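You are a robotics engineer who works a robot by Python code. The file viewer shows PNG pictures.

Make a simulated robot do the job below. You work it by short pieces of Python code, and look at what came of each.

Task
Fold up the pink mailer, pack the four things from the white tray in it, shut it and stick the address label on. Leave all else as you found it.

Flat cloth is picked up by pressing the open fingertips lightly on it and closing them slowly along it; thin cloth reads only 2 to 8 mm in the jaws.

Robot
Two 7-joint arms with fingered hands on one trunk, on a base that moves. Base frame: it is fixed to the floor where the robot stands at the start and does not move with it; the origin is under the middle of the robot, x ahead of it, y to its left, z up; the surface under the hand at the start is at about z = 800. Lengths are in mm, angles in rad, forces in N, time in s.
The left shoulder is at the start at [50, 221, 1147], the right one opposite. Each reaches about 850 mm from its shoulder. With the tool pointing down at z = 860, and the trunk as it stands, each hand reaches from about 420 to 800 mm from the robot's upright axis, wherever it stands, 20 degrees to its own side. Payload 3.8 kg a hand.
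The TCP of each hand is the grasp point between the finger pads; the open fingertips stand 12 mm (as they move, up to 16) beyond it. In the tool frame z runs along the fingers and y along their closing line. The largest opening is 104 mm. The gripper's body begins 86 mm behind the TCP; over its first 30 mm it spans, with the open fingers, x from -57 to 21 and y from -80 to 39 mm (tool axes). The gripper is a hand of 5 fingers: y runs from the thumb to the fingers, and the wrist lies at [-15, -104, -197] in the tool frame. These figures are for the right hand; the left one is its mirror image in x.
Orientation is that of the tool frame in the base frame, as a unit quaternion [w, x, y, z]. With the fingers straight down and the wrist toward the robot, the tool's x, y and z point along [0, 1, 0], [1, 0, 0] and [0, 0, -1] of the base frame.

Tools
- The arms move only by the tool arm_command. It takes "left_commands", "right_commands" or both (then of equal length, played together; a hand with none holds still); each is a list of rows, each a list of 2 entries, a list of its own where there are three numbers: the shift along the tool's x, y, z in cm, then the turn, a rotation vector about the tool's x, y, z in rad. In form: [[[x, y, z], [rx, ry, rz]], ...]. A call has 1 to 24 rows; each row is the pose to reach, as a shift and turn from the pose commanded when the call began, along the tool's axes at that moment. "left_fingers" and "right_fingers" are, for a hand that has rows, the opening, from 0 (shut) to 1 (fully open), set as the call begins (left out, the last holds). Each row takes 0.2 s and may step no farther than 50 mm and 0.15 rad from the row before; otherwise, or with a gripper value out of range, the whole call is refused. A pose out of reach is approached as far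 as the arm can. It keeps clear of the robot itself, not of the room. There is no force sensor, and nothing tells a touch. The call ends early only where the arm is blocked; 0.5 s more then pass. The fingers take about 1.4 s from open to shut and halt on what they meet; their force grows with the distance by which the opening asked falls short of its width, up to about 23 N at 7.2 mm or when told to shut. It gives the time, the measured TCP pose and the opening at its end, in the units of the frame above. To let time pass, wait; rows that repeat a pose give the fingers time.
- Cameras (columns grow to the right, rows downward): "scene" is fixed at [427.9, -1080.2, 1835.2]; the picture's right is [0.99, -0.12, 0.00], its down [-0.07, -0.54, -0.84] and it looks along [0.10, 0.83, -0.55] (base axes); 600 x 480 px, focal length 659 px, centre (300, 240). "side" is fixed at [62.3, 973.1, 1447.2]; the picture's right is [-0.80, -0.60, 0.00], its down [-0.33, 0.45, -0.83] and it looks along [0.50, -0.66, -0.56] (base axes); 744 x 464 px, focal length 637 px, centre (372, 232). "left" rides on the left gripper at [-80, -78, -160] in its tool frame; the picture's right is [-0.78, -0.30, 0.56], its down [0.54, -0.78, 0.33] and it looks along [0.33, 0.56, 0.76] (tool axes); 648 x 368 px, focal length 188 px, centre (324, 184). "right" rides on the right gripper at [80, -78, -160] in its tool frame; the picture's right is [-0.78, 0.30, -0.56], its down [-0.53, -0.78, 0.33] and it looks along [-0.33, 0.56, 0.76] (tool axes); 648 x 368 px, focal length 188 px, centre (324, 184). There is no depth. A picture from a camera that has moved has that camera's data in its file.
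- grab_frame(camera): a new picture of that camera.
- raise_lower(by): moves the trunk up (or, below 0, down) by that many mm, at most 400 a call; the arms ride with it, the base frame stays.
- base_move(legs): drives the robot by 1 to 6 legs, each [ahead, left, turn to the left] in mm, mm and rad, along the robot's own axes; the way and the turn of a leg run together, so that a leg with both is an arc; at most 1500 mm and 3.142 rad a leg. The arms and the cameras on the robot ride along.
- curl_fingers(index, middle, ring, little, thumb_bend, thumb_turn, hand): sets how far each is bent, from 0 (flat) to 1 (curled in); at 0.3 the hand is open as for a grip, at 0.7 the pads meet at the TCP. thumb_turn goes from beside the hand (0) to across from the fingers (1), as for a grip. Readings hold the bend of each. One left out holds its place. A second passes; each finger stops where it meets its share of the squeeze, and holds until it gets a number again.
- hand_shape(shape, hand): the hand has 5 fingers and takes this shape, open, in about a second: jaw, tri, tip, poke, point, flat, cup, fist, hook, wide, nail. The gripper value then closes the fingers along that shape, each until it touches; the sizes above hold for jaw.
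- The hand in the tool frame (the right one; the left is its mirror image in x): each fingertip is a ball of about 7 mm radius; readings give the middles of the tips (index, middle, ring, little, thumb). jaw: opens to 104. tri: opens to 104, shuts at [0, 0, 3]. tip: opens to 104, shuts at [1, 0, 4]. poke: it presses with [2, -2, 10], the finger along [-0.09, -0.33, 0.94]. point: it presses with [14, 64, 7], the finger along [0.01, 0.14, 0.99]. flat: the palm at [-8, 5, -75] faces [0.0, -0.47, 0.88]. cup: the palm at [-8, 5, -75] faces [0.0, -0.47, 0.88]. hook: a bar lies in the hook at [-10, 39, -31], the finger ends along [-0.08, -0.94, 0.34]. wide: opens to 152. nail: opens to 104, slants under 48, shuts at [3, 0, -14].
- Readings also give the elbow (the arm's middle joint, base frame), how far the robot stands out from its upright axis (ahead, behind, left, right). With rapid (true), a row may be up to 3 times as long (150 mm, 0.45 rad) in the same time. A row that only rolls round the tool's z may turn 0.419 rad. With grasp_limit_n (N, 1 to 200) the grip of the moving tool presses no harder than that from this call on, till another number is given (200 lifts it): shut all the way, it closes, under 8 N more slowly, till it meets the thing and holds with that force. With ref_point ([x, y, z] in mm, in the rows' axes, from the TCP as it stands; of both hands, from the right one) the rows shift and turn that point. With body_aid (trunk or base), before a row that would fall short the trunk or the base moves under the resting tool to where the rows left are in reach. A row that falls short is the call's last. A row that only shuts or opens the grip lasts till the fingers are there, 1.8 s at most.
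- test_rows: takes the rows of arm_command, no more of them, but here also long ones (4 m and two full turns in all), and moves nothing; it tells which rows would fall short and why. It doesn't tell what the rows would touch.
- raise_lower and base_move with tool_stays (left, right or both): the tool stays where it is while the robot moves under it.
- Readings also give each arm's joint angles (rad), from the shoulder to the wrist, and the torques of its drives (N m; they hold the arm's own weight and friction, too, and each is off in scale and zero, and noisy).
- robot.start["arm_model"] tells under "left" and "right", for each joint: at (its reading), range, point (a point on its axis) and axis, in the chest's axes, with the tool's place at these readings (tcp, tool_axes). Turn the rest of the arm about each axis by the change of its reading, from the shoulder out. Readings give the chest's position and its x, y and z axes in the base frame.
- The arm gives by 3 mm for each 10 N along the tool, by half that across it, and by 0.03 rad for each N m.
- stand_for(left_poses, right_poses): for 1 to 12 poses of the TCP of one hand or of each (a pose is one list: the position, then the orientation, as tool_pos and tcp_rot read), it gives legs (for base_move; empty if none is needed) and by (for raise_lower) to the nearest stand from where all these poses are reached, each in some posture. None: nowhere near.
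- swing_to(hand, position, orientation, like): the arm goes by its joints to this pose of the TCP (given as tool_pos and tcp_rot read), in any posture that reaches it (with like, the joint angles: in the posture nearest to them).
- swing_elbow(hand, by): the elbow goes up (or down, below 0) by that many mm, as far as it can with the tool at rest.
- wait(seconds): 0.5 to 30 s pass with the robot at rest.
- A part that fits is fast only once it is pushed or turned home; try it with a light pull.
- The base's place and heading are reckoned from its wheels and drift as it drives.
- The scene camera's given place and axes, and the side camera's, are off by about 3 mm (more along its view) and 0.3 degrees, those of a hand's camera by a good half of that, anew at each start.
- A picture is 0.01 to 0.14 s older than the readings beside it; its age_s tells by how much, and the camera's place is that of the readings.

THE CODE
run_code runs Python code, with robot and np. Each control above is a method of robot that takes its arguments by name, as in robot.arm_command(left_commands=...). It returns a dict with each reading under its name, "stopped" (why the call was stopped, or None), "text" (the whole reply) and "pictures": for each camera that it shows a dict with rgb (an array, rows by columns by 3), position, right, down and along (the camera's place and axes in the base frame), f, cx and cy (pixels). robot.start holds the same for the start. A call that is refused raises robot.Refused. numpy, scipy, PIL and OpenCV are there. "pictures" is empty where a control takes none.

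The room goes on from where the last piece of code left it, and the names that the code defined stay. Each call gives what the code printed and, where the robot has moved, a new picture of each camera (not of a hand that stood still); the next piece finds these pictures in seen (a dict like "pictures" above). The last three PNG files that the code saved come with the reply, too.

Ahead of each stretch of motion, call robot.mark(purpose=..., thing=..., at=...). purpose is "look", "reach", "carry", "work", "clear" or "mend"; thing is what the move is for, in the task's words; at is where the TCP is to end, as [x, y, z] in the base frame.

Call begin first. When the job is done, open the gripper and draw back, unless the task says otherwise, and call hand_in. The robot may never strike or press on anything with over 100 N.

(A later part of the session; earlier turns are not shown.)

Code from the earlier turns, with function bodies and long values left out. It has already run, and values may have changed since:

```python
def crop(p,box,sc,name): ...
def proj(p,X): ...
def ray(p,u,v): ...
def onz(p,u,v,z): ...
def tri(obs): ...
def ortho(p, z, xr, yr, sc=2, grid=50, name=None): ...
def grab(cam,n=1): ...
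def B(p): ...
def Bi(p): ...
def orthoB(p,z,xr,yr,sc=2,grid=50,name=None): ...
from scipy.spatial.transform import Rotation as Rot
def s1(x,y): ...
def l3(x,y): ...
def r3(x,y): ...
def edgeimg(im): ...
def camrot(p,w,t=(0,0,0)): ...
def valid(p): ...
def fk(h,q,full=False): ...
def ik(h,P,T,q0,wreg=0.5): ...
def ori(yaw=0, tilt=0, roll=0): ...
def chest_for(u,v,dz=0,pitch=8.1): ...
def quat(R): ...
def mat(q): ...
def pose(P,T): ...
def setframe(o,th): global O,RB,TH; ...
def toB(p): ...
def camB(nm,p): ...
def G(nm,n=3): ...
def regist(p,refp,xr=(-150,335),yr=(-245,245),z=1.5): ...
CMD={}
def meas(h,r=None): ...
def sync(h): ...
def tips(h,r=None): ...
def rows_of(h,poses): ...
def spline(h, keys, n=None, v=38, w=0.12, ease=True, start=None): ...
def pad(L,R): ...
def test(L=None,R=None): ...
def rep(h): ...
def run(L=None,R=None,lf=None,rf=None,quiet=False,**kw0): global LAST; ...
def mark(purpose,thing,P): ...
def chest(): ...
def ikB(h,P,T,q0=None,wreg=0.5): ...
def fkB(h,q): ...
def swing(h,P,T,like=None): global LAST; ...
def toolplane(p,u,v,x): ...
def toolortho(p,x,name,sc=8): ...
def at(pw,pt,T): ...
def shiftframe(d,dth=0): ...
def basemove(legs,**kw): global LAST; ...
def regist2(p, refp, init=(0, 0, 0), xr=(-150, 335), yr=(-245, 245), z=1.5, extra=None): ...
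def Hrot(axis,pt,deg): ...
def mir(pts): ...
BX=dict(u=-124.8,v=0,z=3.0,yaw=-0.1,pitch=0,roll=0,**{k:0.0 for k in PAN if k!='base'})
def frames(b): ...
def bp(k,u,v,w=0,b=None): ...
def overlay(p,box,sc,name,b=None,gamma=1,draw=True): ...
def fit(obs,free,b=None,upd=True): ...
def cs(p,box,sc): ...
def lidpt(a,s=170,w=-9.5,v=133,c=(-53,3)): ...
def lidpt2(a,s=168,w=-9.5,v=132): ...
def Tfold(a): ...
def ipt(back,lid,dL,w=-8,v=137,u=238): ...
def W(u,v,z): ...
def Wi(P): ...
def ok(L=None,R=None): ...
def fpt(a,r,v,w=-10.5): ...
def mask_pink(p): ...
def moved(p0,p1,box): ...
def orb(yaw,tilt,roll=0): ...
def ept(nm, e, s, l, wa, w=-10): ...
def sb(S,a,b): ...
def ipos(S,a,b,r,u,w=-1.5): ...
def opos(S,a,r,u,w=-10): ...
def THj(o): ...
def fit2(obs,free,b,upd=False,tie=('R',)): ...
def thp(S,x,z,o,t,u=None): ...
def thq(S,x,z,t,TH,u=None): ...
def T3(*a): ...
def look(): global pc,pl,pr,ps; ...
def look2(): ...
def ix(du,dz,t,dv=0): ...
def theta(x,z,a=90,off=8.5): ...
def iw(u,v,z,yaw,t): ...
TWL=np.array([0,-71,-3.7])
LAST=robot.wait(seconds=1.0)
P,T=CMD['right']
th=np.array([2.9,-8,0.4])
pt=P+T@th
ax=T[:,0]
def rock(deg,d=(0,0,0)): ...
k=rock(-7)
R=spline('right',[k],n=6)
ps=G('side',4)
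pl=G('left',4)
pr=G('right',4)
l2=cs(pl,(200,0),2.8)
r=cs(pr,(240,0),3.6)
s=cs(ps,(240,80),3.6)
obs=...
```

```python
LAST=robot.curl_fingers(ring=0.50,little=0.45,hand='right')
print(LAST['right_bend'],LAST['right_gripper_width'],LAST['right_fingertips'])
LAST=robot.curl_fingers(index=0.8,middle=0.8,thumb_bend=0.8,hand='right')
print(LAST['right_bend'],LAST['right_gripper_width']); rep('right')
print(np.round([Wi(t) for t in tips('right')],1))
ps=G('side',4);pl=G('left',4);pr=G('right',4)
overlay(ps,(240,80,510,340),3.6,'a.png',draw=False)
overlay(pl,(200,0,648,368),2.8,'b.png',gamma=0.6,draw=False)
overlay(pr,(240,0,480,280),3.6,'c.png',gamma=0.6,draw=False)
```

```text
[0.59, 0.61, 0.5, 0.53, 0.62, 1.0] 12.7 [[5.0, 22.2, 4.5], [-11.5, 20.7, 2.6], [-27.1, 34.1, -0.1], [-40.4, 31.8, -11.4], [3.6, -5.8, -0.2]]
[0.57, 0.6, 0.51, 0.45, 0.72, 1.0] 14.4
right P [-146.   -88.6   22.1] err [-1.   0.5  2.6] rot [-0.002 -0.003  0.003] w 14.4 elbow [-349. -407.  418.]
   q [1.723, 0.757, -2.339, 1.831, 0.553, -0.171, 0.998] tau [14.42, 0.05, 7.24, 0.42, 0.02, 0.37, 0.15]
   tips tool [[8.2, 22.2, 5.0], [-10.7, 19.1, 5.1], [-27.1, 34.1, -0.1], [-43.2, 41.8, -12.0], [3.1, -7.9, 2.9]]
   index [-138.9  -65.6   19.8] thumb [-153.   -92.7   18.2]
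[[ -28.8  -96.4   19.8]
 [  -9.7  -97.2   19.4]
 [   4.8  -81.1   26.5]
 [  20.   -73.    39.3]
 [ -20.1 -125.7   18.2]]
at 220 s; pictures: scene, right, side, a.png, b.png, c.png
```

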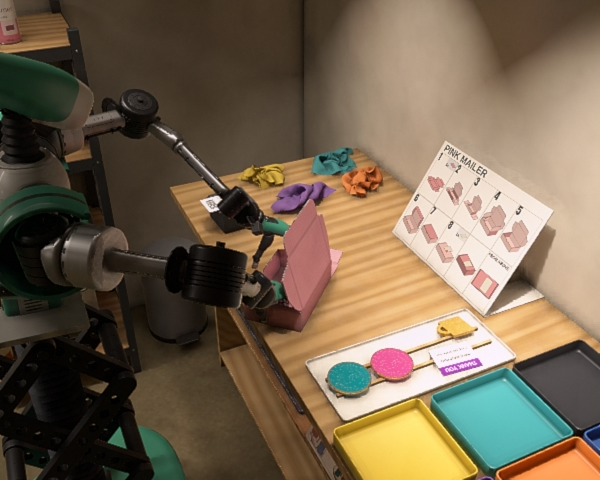

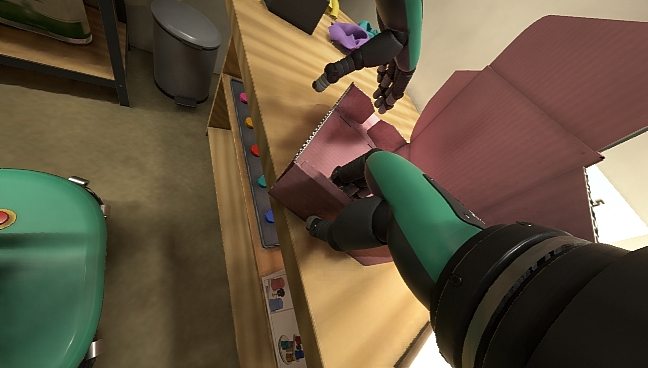

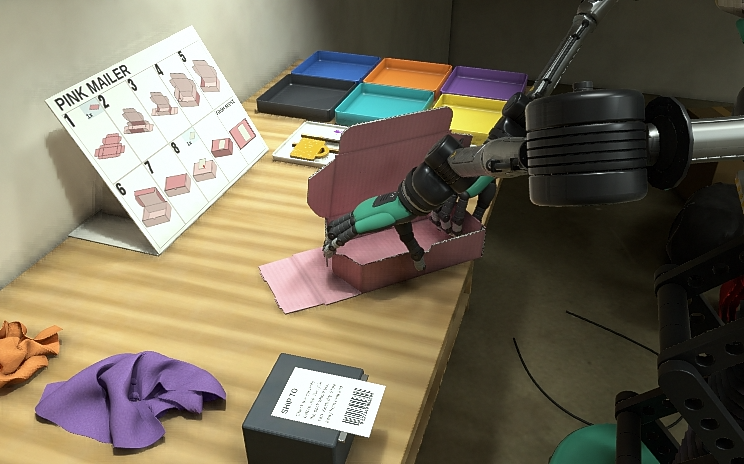

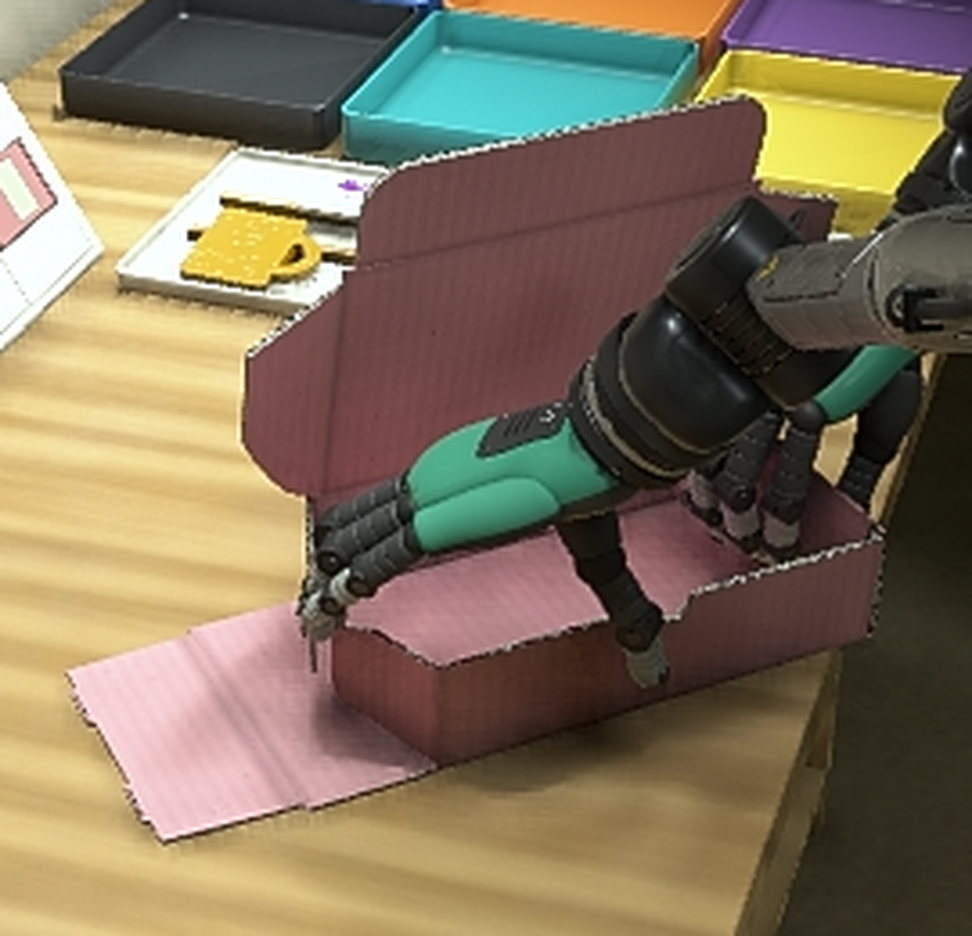

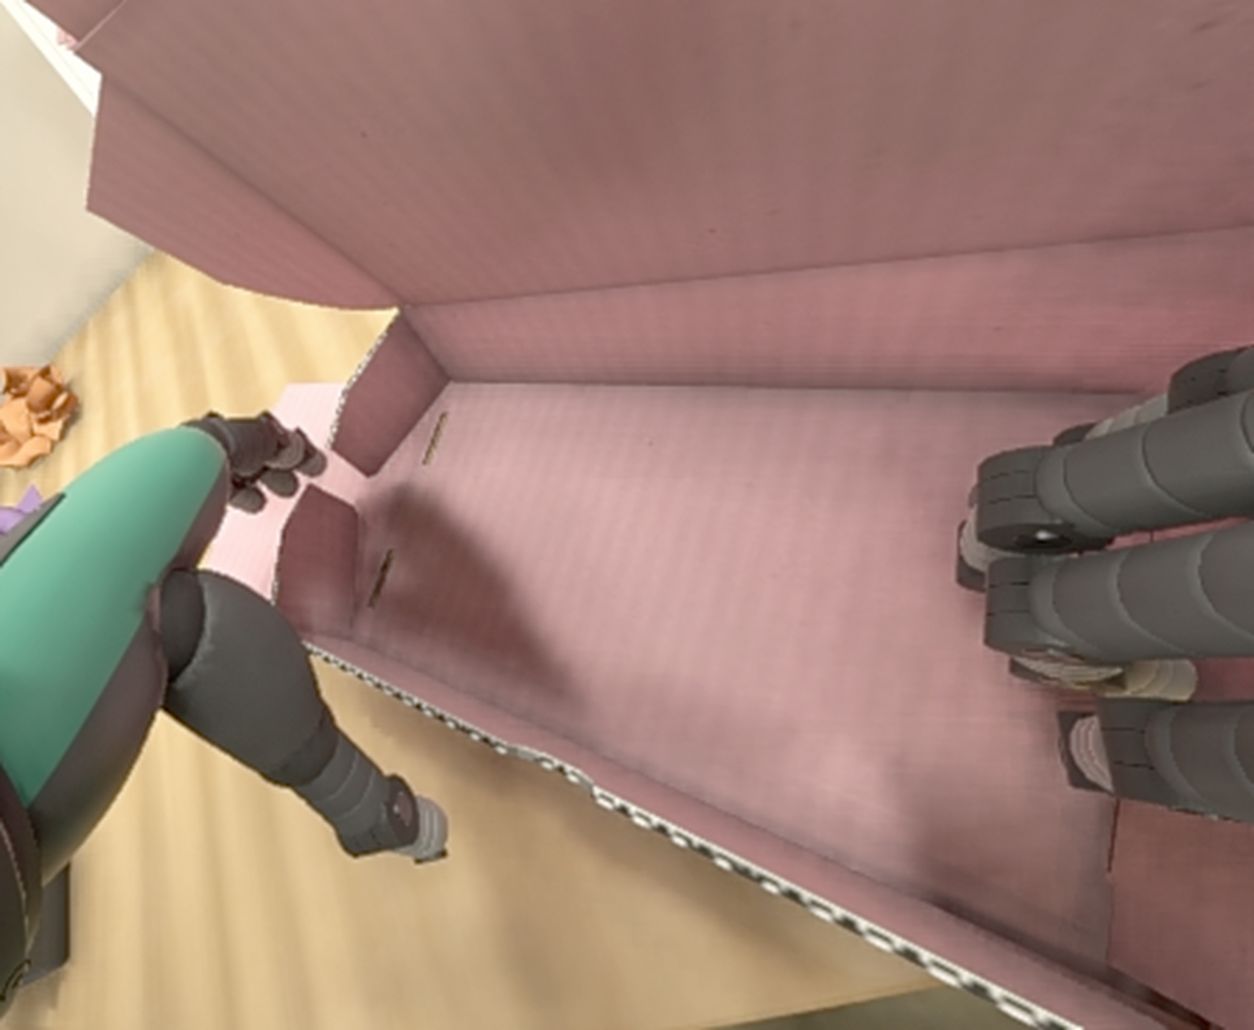

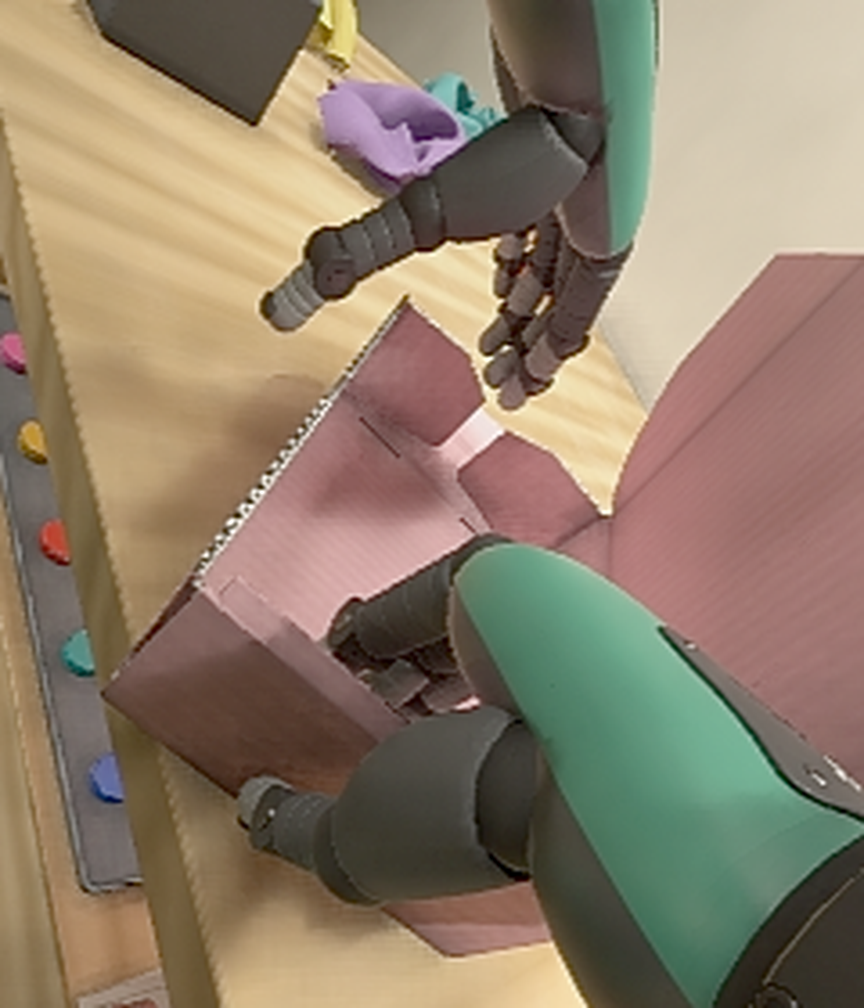

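```python
l2=cs(pl,(200,0),2.8); r=cs(pr,(240,0),3.6); s=cs(ps,(240,80),3.6)
obs=[l2(1107,962,'iR',-66,-240),l2(1110,873,'iR',-50,-242),
l2(445,412,'base',50,110),l2(427,464,'base',26,110),l2(391,550,'base',-26,110),l2(372,606,'base',-50,110),l2(400,309,'back',131,113),l2(450,381,'base',72,113),l2(87,209,'dL',247,155),l2(373,476,'eBL',77,178),l2(333,446,'eBL',113,180),
r(103,692,'base',-72,-116),r(200,592,'oR',-73,-176),r(236,577,'iR',-70,-182),r(408,298,'front',-131,113),r(450,955,'base',72,-116),r(503,431,'eBL',113,180),
s(870,636,'base',-72,-116),s(878,537,'front',-131,-113),s(165,840,'iL',-66,240),s(66,672,'iL',66,240),s(440,666,'front',-131,113),s(435,768,'base',-72,116),s(247,358,'dL',247,155),s(834,201,'dR',247,-155)]
b=fit2(obs,['u','v','yaw','front','back','lid','oR','iR','eBL'],dict(BX),upd=True)
C=Wi(bp('eBL',126.2,155)); print(C)
keys=[iw(8,124,70,42,3),iw(C[0]-2,C[1],72,33,4),iw(C[0]+1,C[1],66,31,3),iw(C[0]-0.5,C[1],59.5,31,2.5)]
for P,T in keys: print(np.round(Wi(P+T@TWL),1))
L=spline('left',keys,v=12,w=0.08); print(len(L),ok(L=L))
mark('reach','back-left ear of the pink mailer',keys[-1][0])
run(L=L)
print(np.round([Wi(t) for t in tips('left')],1))
ps=G('side',4);pl=G('left',4);pr=G('right',4)
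overlay(ps,(240,80,510,340),3.6,'a.png')
overlay(pl,(200,0,648,368),2.8,'b.png',gamma=0.6)
overlay(pr,(240,0,480,280),3.6,'c.png',gamma=0.6,draw=False)
```

```text
{'u': -51.3, 'v': -18.2, 'yaw': -44.9, 'front': 87.0, 'back': 90.0, 'lid': 15.7, 'oR': 89.1, 'iR': 84.1, 'eBL': 71.5} res [0.2, -1.0, -0.4, 1.3, -0.5, 1.8, 0.2, -1.7, -0.3, 2.0, 0.1, -1.4, -1.1, -1.8, 1.1, -0.5, -2.4, -0.5, 0.5, 0.4, -0.6, 0.8, 0.8, 0.7, 1.6, -0.8, -2.0, 1.1, 1.8, -1.1, 0.6, 0.5, 1.9, -0.0, 0.5, -0.5, 1.2, -0.1, -1.0, 0.9, 0.2, 0.4, 0.0, -0.2, -0.8, 0.5, 1.1, -0.1, 1.6, -0.6]
[ 32.16391633 126.31608644  57.19786232]
[-100.9   34.    62.6]
[-91.3  54.6  62.1]
[-90.9  58.8  58.6]
[-92.4  58.8  53.3]
6 True
EXTRA ["left joints allow a turn about the tool's z of: [0.349, -1.745]"]
left P [-6.2 70.5 52.6] err [ 0.1 -1.2 -0.1] rot [-0.003 -0.004 -0.009] w 125.8 elbow [-305.  322.  413.]
   q [1.656, 0.452, -2.122, 1.424, 0.895, -0.613, 1.243] tau [15.99, -0.06, 4.21, -0.81, -0.69, 0.11, 0.2]
   tips tool [[-5.7, 70.6, -5.2], [10.6, 71.7, -2.6], [27.4, 71.0, -6.6], [43.1, 67.3, -27.7], [0.3, -69.6, -4.3]]
   index [60.4 47.5 61.2] thumb [-73.7  88.1  53.6]
[[ 32.8 125.3  61.2]
 [ 25.6 140.   58.6]
 [ 16.3 154.   62.6]
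 [  4.3 165.2  83.4]
 [-90.9  59.5  53.6]]
at 222 s; pictures: scene, left, side, a.png, b.png, c.png
```

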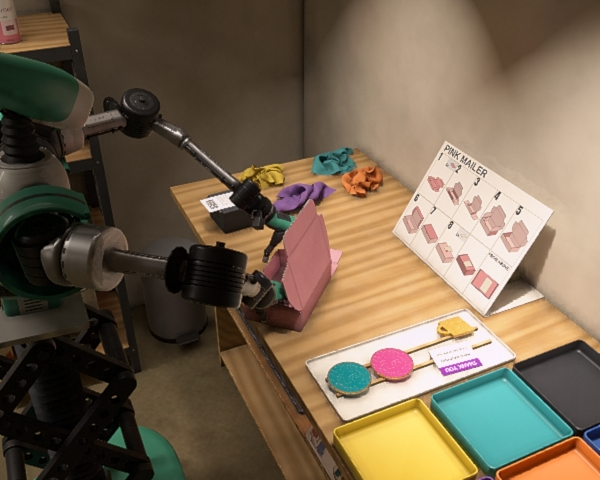

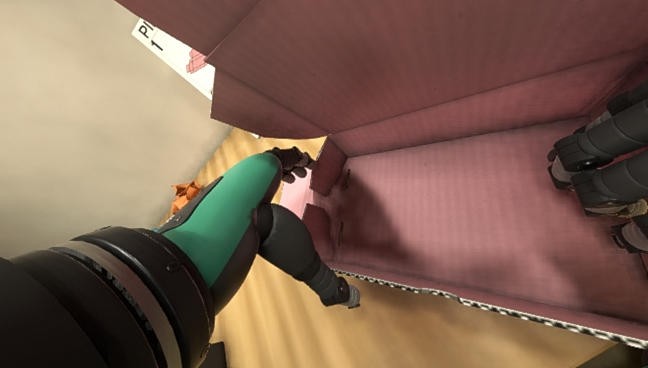

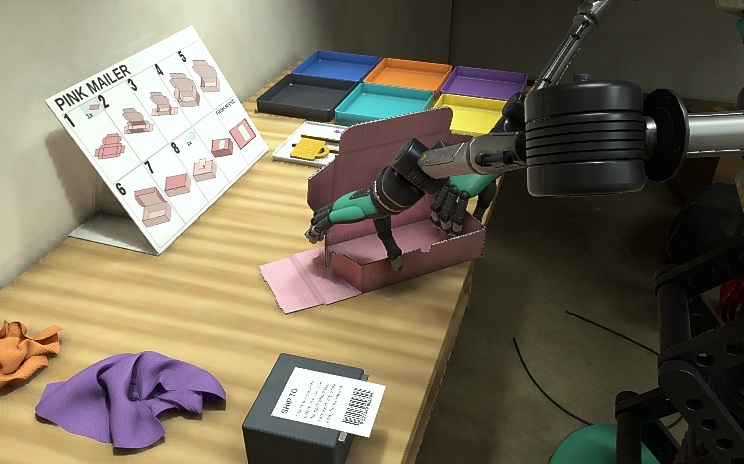

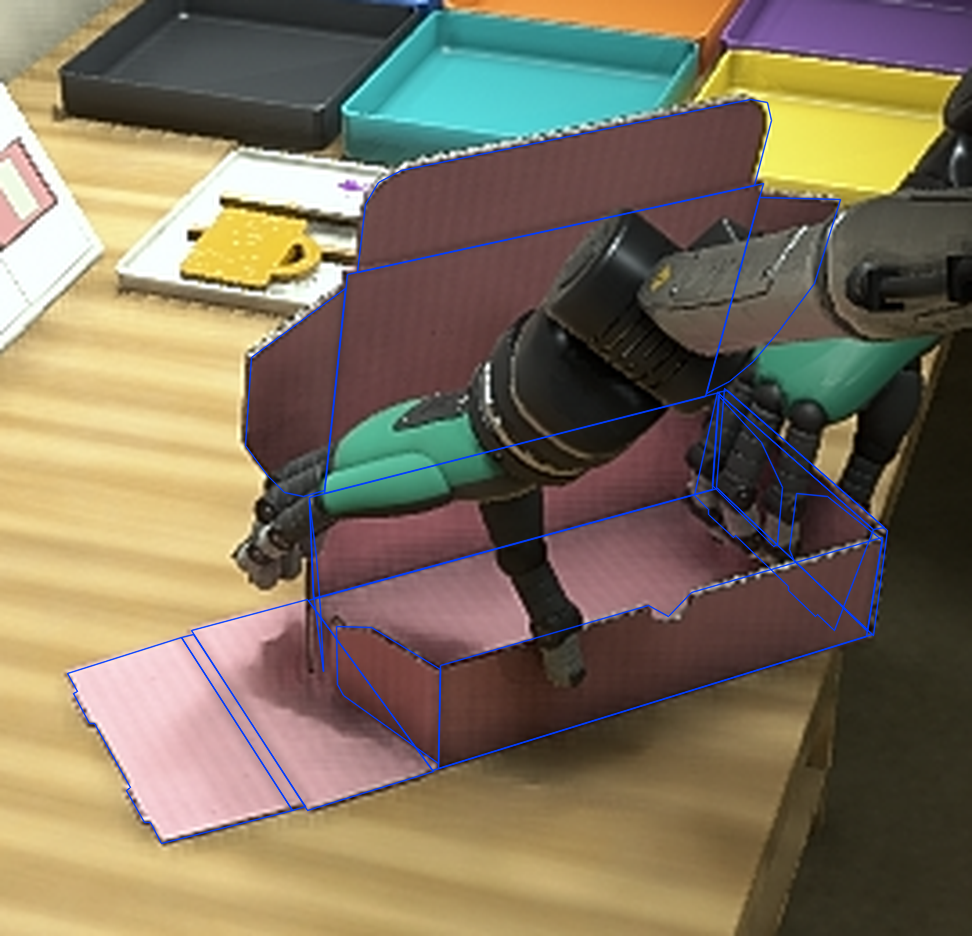

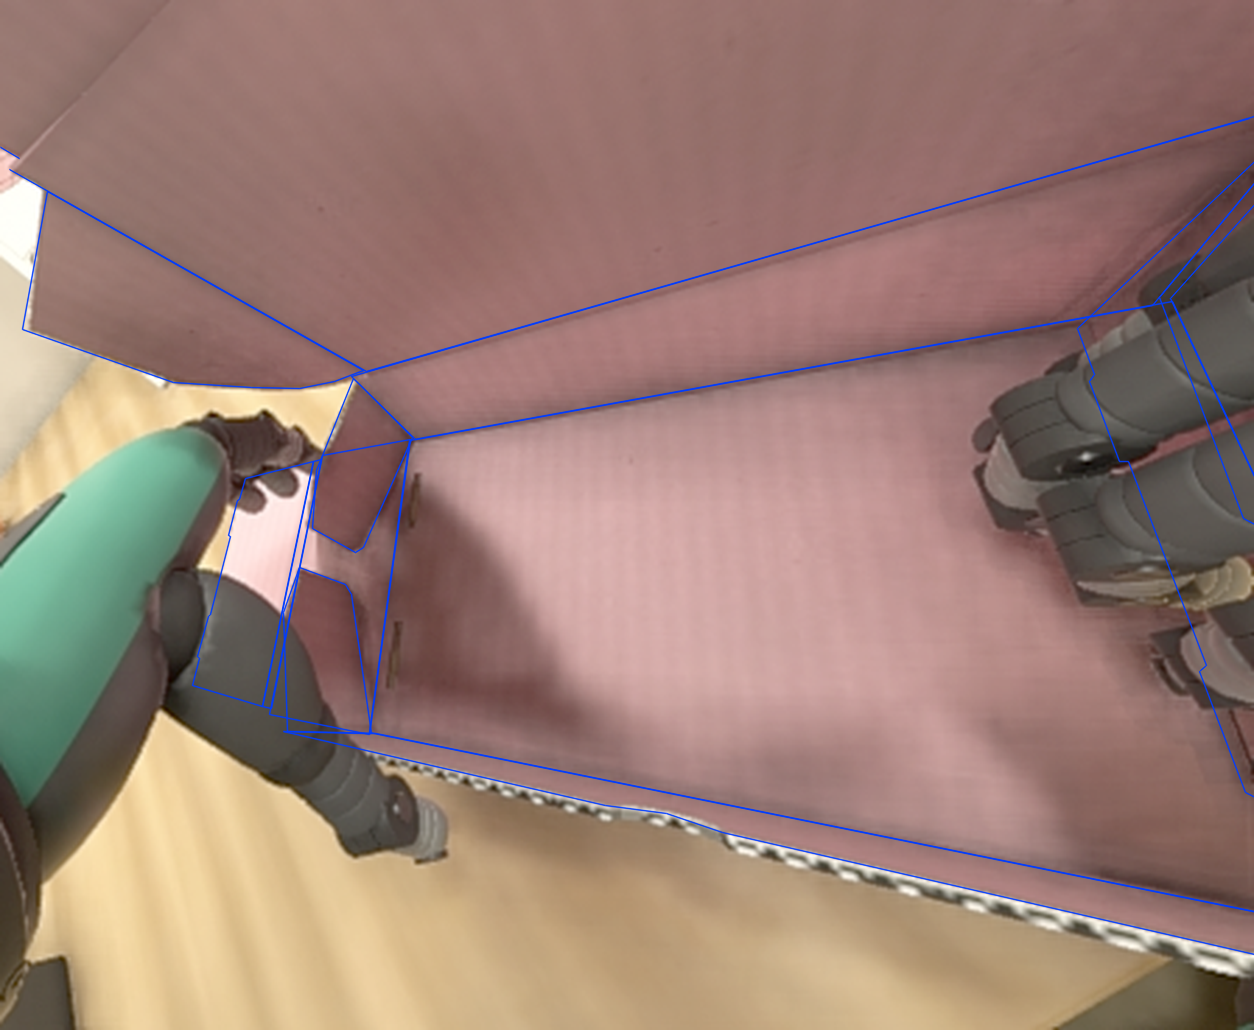

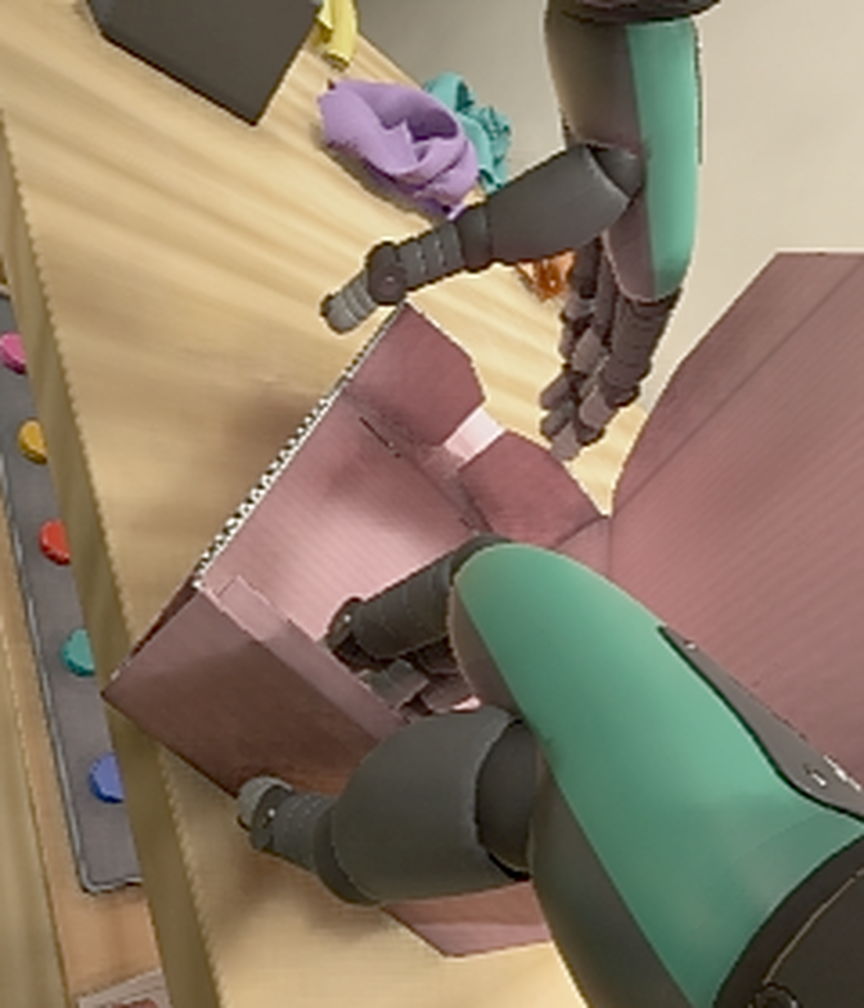

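```python
P,T=CMD['right']; th=np.array([3,-8,2.5]); pt=P+T@th; ax=T[:,0]
k=rock(-14,(0,0,2.5))
R=spline('right',[k],n=8); 
Pl,Tl=CMD['left']; L=[(Pl+[0,0,-1.5],Tl)]*8
print(ok(L,R))
mark('work','right inner wall of the pink mailer',k[0])
run(L=L,R=R); print(LAST['right_bend'])
print(np.round([Wi(t) for t in tips('right')],1))
ps=G('side',4);pl=G('left',4);pr=G('right',4)
overlay(ps,(240,80,510,340),3.6,'a.png')
overlay(pl,(200,0,648,368),2.8,'b.png',gamma=0.6)
overlay(pr,(240,0,480,280),3.6,'c.png',gamma=0.6,draw=False)
```

```text
True
EXTRA ["left joints allow a turn about the tool's z of: [0.349, -1.745]", "right joints allow a turn about the tool's z of: [2.967, -4.887]"]
left P [-5.7 70.8 52.9] err [ 0.6 -0.8  1.7] rot [-0.001 -0.01  -0.009] w 126.6 elbow [-303.  326.  408.]
   q [1.653, 0.456, -2.121, 1.424, 0.88, -0.613, 1.251] tau [15.48, 0.34, 3.98, -0.58, -0.35, 0.03, 0.05]
   tips tool [[-5.6, 69.2, -4.1], [10.6, 71.7, -2.6], [27.4, 71.0, -6.6], [43.1, 67.3, -27.7], [1.5, -70.7, -2.9]]
   index [59.6 48.3 60.7] thumb [-73.9  89.9  52. ]
right P [-149.1  -91.2   24.9] err [-3.4 -1.3  1.2] rot [-0.004 -0.001 -0.   ] w 14.5 elbow [-413. -455.  344.]
   q [1.248, 0.997, -1.859, 1.848, 0.225, -0.082, 0.963] tau [13.7, 2.66, 10.29, 2.61, -0.01, 0.77, 0.14]
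   tips tool [[8.5, 21.2, 5.8], [-12.0, 18.8, 5.4], [-27.1, 34.1, -0.1], [-43.5, 40.8, -11.9], [2.0, -8.2, 3.7]]
   index [-142.6  -68.6   27. ] thumb [-154.5  -95.    18.5]
[0.57, 0.6, 0.51, 0.45, 0.72, 1.0]
[[ -29.1 -100.2   27. ]
 [  -8.5  -99.8   26.6]
 [   4.8  -85.6   37.2]
 [  20.8  -81.5   50.7]
 [ -19.  -127.3   18.5]]
at 224 s; pictures: scene, right, side, a.png, b.png, c.png
```

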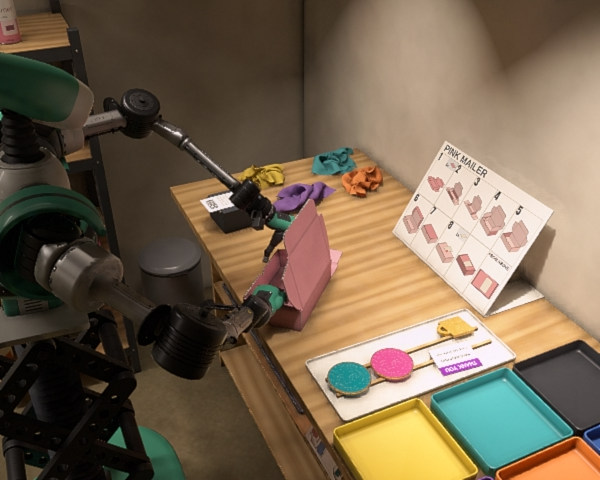

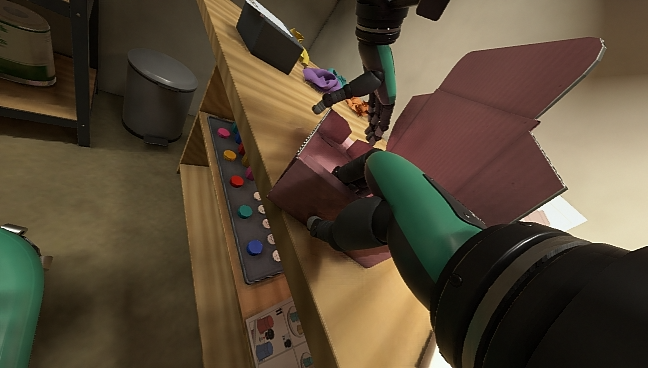

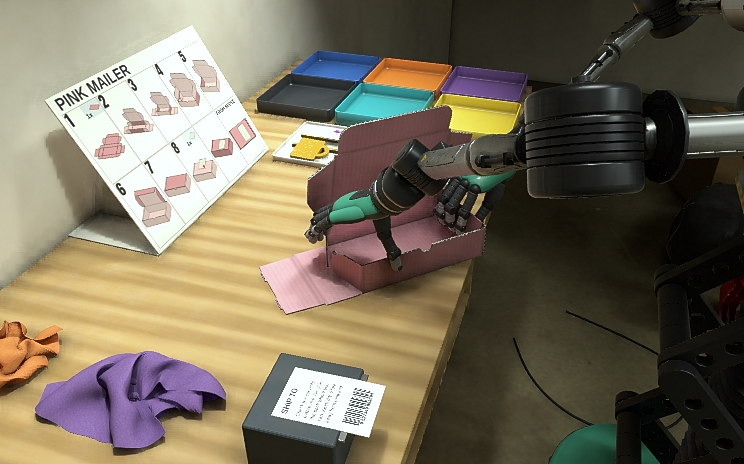

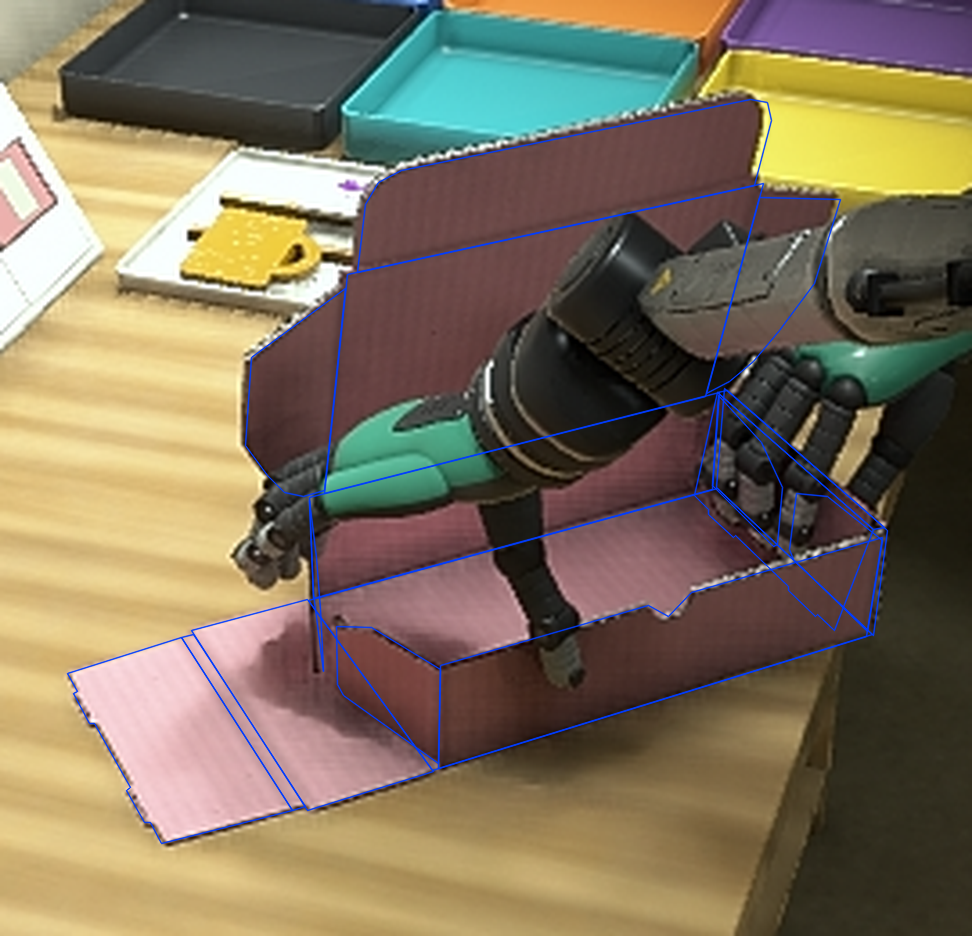

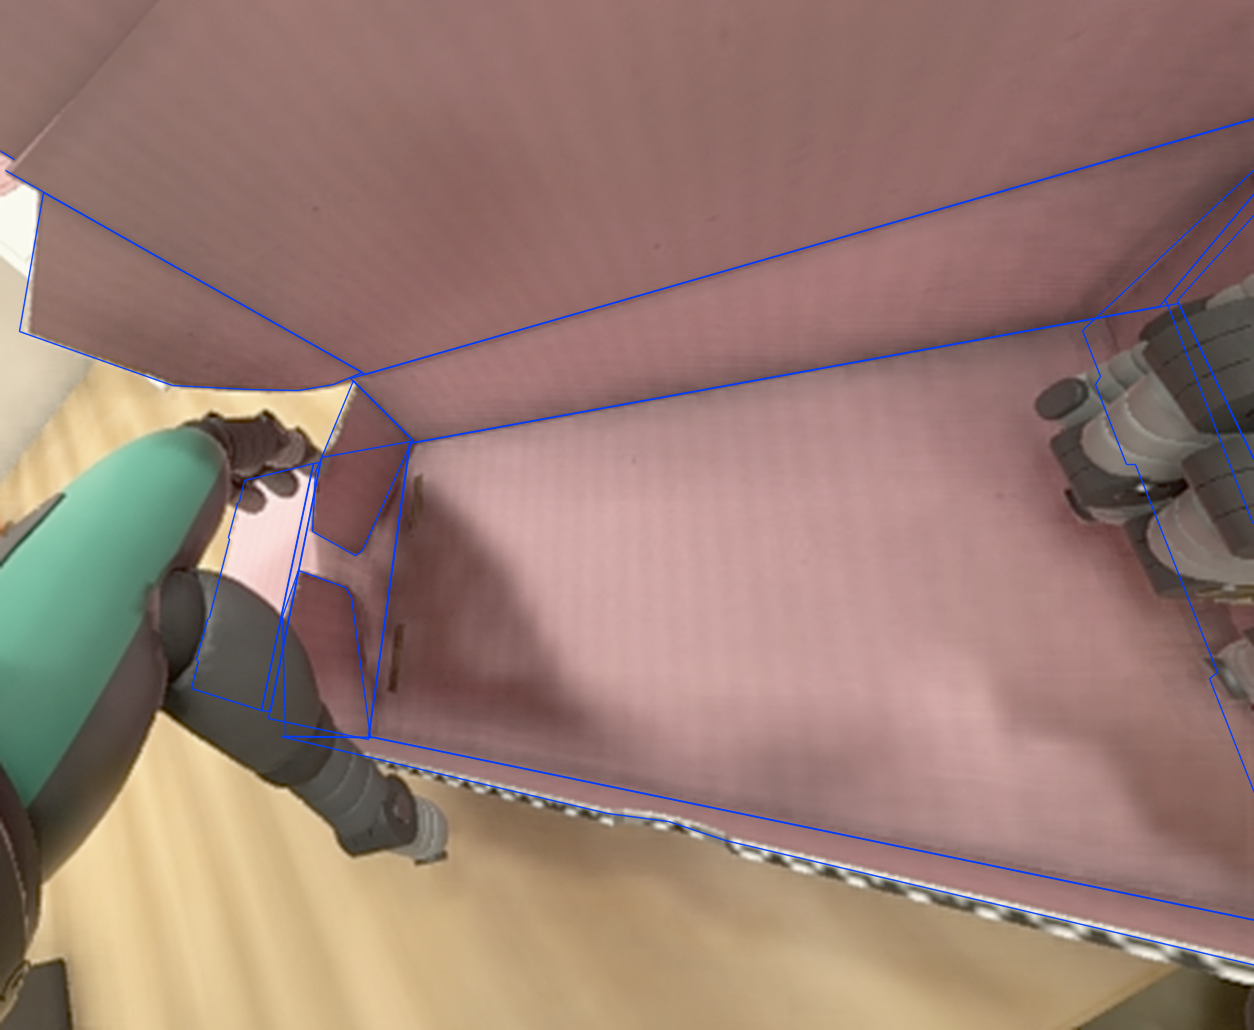

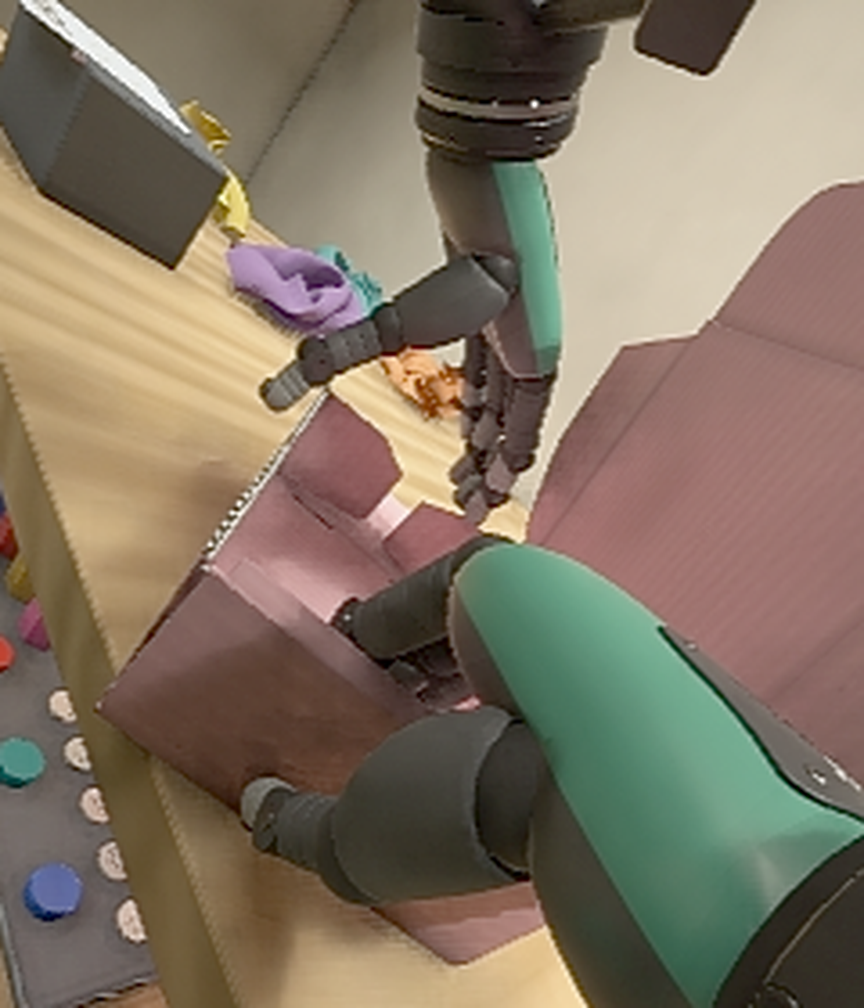

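```python
ps=G('side',10);pl=G('left',10);pr=G('right',10)
overlay(pl,(560,40,648,170),8,'a.png',gamma=0.5,draw=False)
overlay(pr,(262,140,342,210),12,'b.png',gamma=0.55,draw=False)
overlay(ps,(420,180,500,265),11,'c.png',gamma=0.55,draw=False)
```

```text
at 224 s; pictures: a.png, b.png, c.png
```

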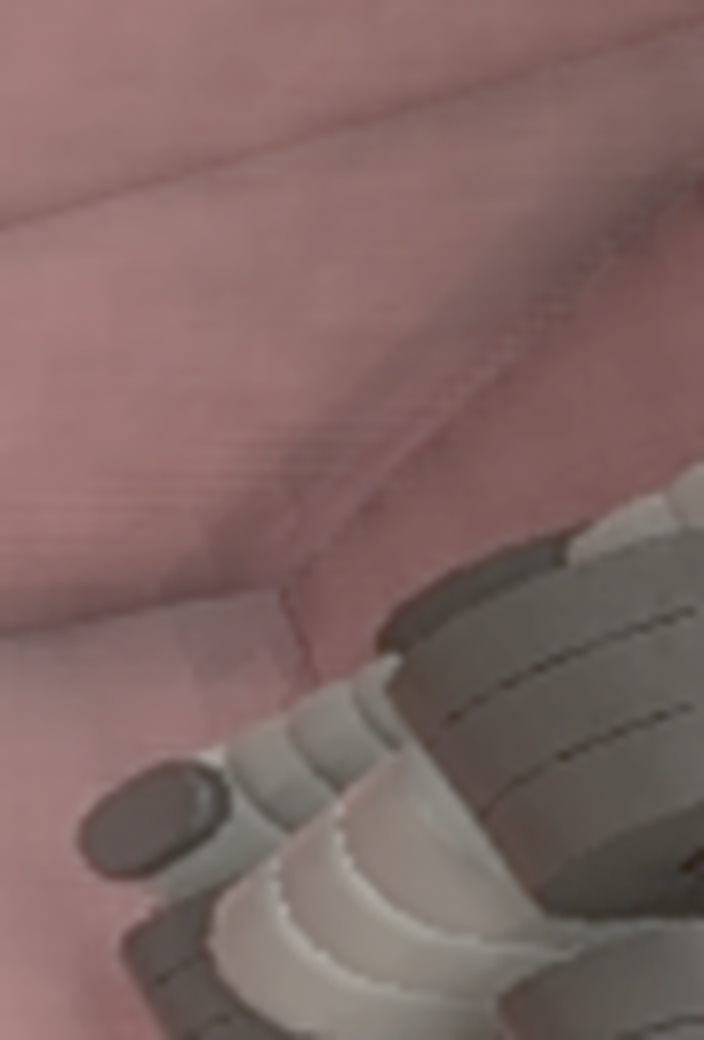

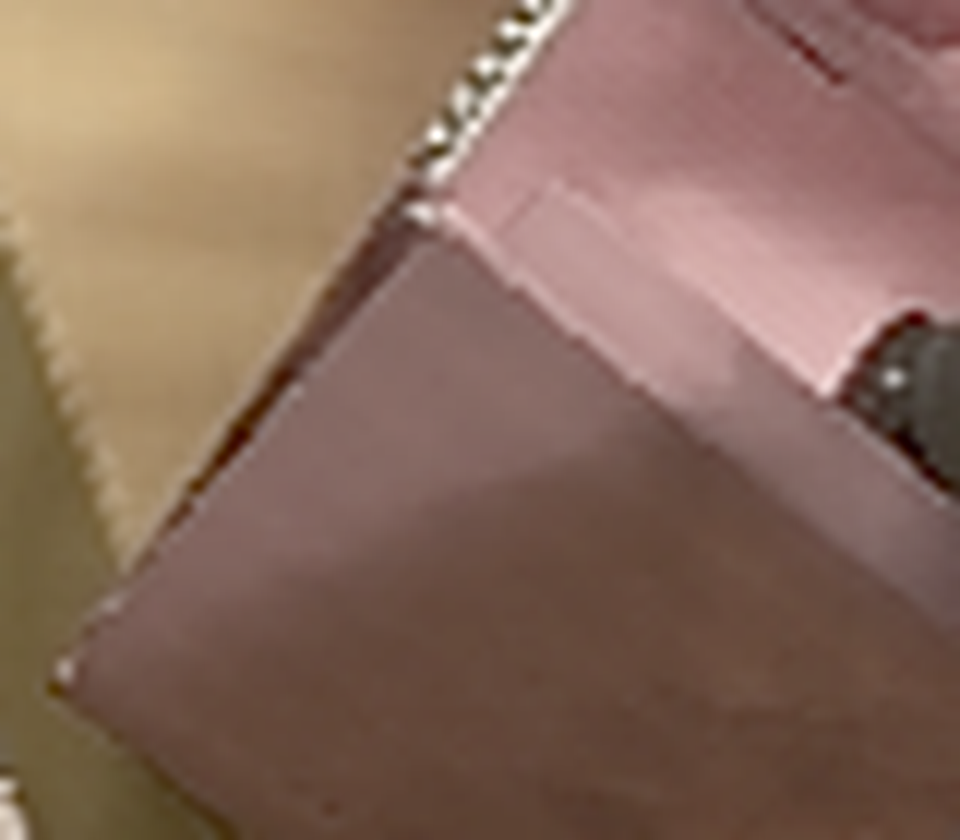

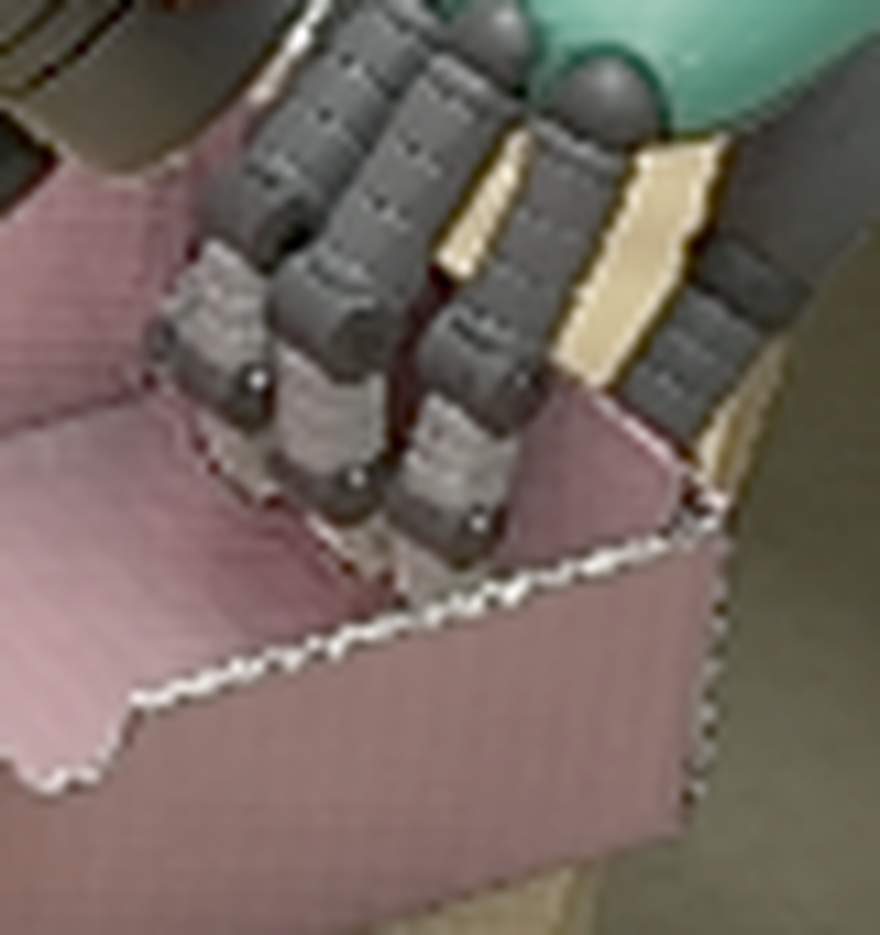

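```python
l=cs(pl,(560,40),8); l2=cs(pl,(200,0),2.8); r=cs(pr,(262,140),12); r2=cs(pr,(240,0),3.6); s=cs(ps,(420,180),11); s2=cs(ps,(240,80),3.6)
obs=[l(281,588,'iR',66,-240),l(0,636,'back',72,-68),
l2(420,477,'base',50,110),l2(415,530,'base',26,110),l2(400,625,'base',-26,110),l2(393,691,'base',-50,110),l2(353,381,'back',131,113),l2(414,441,'base',72,113),
r(55,688,'base',-72,-116),r(435,225,'oR',-73,-176),r(553,183,'iR',-70,-182),r2(458,964,'base',72,-116),
s(683,828,'base',-72,-116),s(712,525,'front',-131,-113),s(150,395,'iR',66,-240),s2(164,842,'iL',-66,240),s2(68,674,'iL',66,240),s2(441,666,'front',-131,113),s2(436,768,'base',-72,116),s2(245,356,'dL',247,155),s2(838,193,'dR',247,-155)]
obs.pop(1)
b=fit2(obs,['u','v','z','yaw','roll','front','back','lid','oR','iR'],dict(BX))
F=frames(b); 
for q in [(66,-240),(-70,-182)]: print(q,np.round((np.linalg.inv(F['base'])@np.r_[bp('iR',*q,0,b),1])[:3]+[0,0,3],1))
for t in tips('right'): print(np.round((np.linalg.inv(F['base'])@np.r_[t,1])[:3]+[0,0,3],1))
```

```text
{'u': -51.9, 'v': -19.7, 'z': 4.1, 'yaw': -44.7, 'roll': -0.8, 'front': 87.1, 'back': 91.5, 'lid': 13.0, 'oR': 89.7, 'iR': 85.2} res [-0.1, 0.6, -0.9, 0.5, -1.1, -2.6, -0.6, 1.6, -0.6, -2.3, -0.6, -0.1, 1.2, 0.0, 1.0, -0.1, 1.6, -1.2, -3.3, 1.3, 0.2, 0.8, 0.7, -0.9, 0.6, -0.4, 0.5, 0.1, 0.4, 1.2, 0.6, 0.7, 0.1, -0.3, -0.2, 0.3, 0.8, 0.4, -0.4, -0.8]
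(66, -240) [  66.  -100.4    6.4]
(-70, -182) [ -70.  -110.3   63.5]
[-30.  -98.9  24.5]
[ -9.4 -98.6  24.1]
[  4.  -84.6  34.9]
[ 19.9 -80.6  48.4]
[ -19.9 -125.9   15.6]
at 224 s; pictures: none, as the robot has not moved
```

```python
BX.update(u=-51.7,v=-19,yaw=-44.8,front=87,back=90,lid=15)
P,T=CMD['left']
k1=(W(-45,80,85),orb(18,3))
mark('reach','front wall of the pink mailer',W(-74,45,43))
run(L=spline('left',[(P+[0,0,14],T),k1]),quiet=True)
LAST=robot.hand_shape(shape='tri',hand='left')
keys=[(W(-72,50,84),orb(3,2)),(W(-74,45,62),orb(0,2)),(W(-74,45,43),orb(0,2))]
L=spline('left',keys,v=22)
# right hand: back upright and lower, grip eased
P,T=CMD['right']
kr=[(W(-14,-111,18),orb(90,3))]
R=spline('right',kr,n=len(L))
print(len(L),ok(L,R))
run(L=L,lf=0.4)
print(np.round([Wi(t) for t in tips('left')],1))
ps=G('side',4);pl=G('left',4);pr=G('right',4)
overlay(ps,(240,80,510,340),3.6,'a.png')
overlay(pl,(200,0,648,368),2.8,'b.png',gamma=0.6)
overlay(pr,(240,0,480,280),3.6,'c.png',gamma=0.6,draw=False)
```

```text
EXTRA ["left joints allow a turn about the tool's z of: [0.175, -2.269]"]
6 True
EXTRA ["left joints allow a turn about the tool's z of: [0.0, 0.0]"]
left P [-73.1  65.9  43.2] err [-0.6  0.8  0.2] rot [-0.004  0.006 -0.003] w 40.0 elbow [-326.  364.  412.]
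   q [1.672, 0.606, -2.152, 1.58, 1.286, -0.347, 0.431] tau [16.94, -0.15, 5.21, -0.4, -0.47, 0.65, 0.18]
   tips tool [[-9.5, 27.6, 4.0], [9.0, 27.6, 4.1], [24.6, -6.8, -54.9], [35.7, -8.0, -61.9], [0.0, -29.5, 2.6]]
   index [-60.2  39.5  40.2] thumb [-93.9  86.6  39.6]
[[ -47.3   35.6   40.2]
 [ -47.2   54.1   40. ]
 [ -83.5   70.1   97.7]
 [ -84.9   81.3  104.6]
 [-104.4   45.2   39.6]]
at 228 s; pictures: scene, left, side, a.png, b.png, c.png
```

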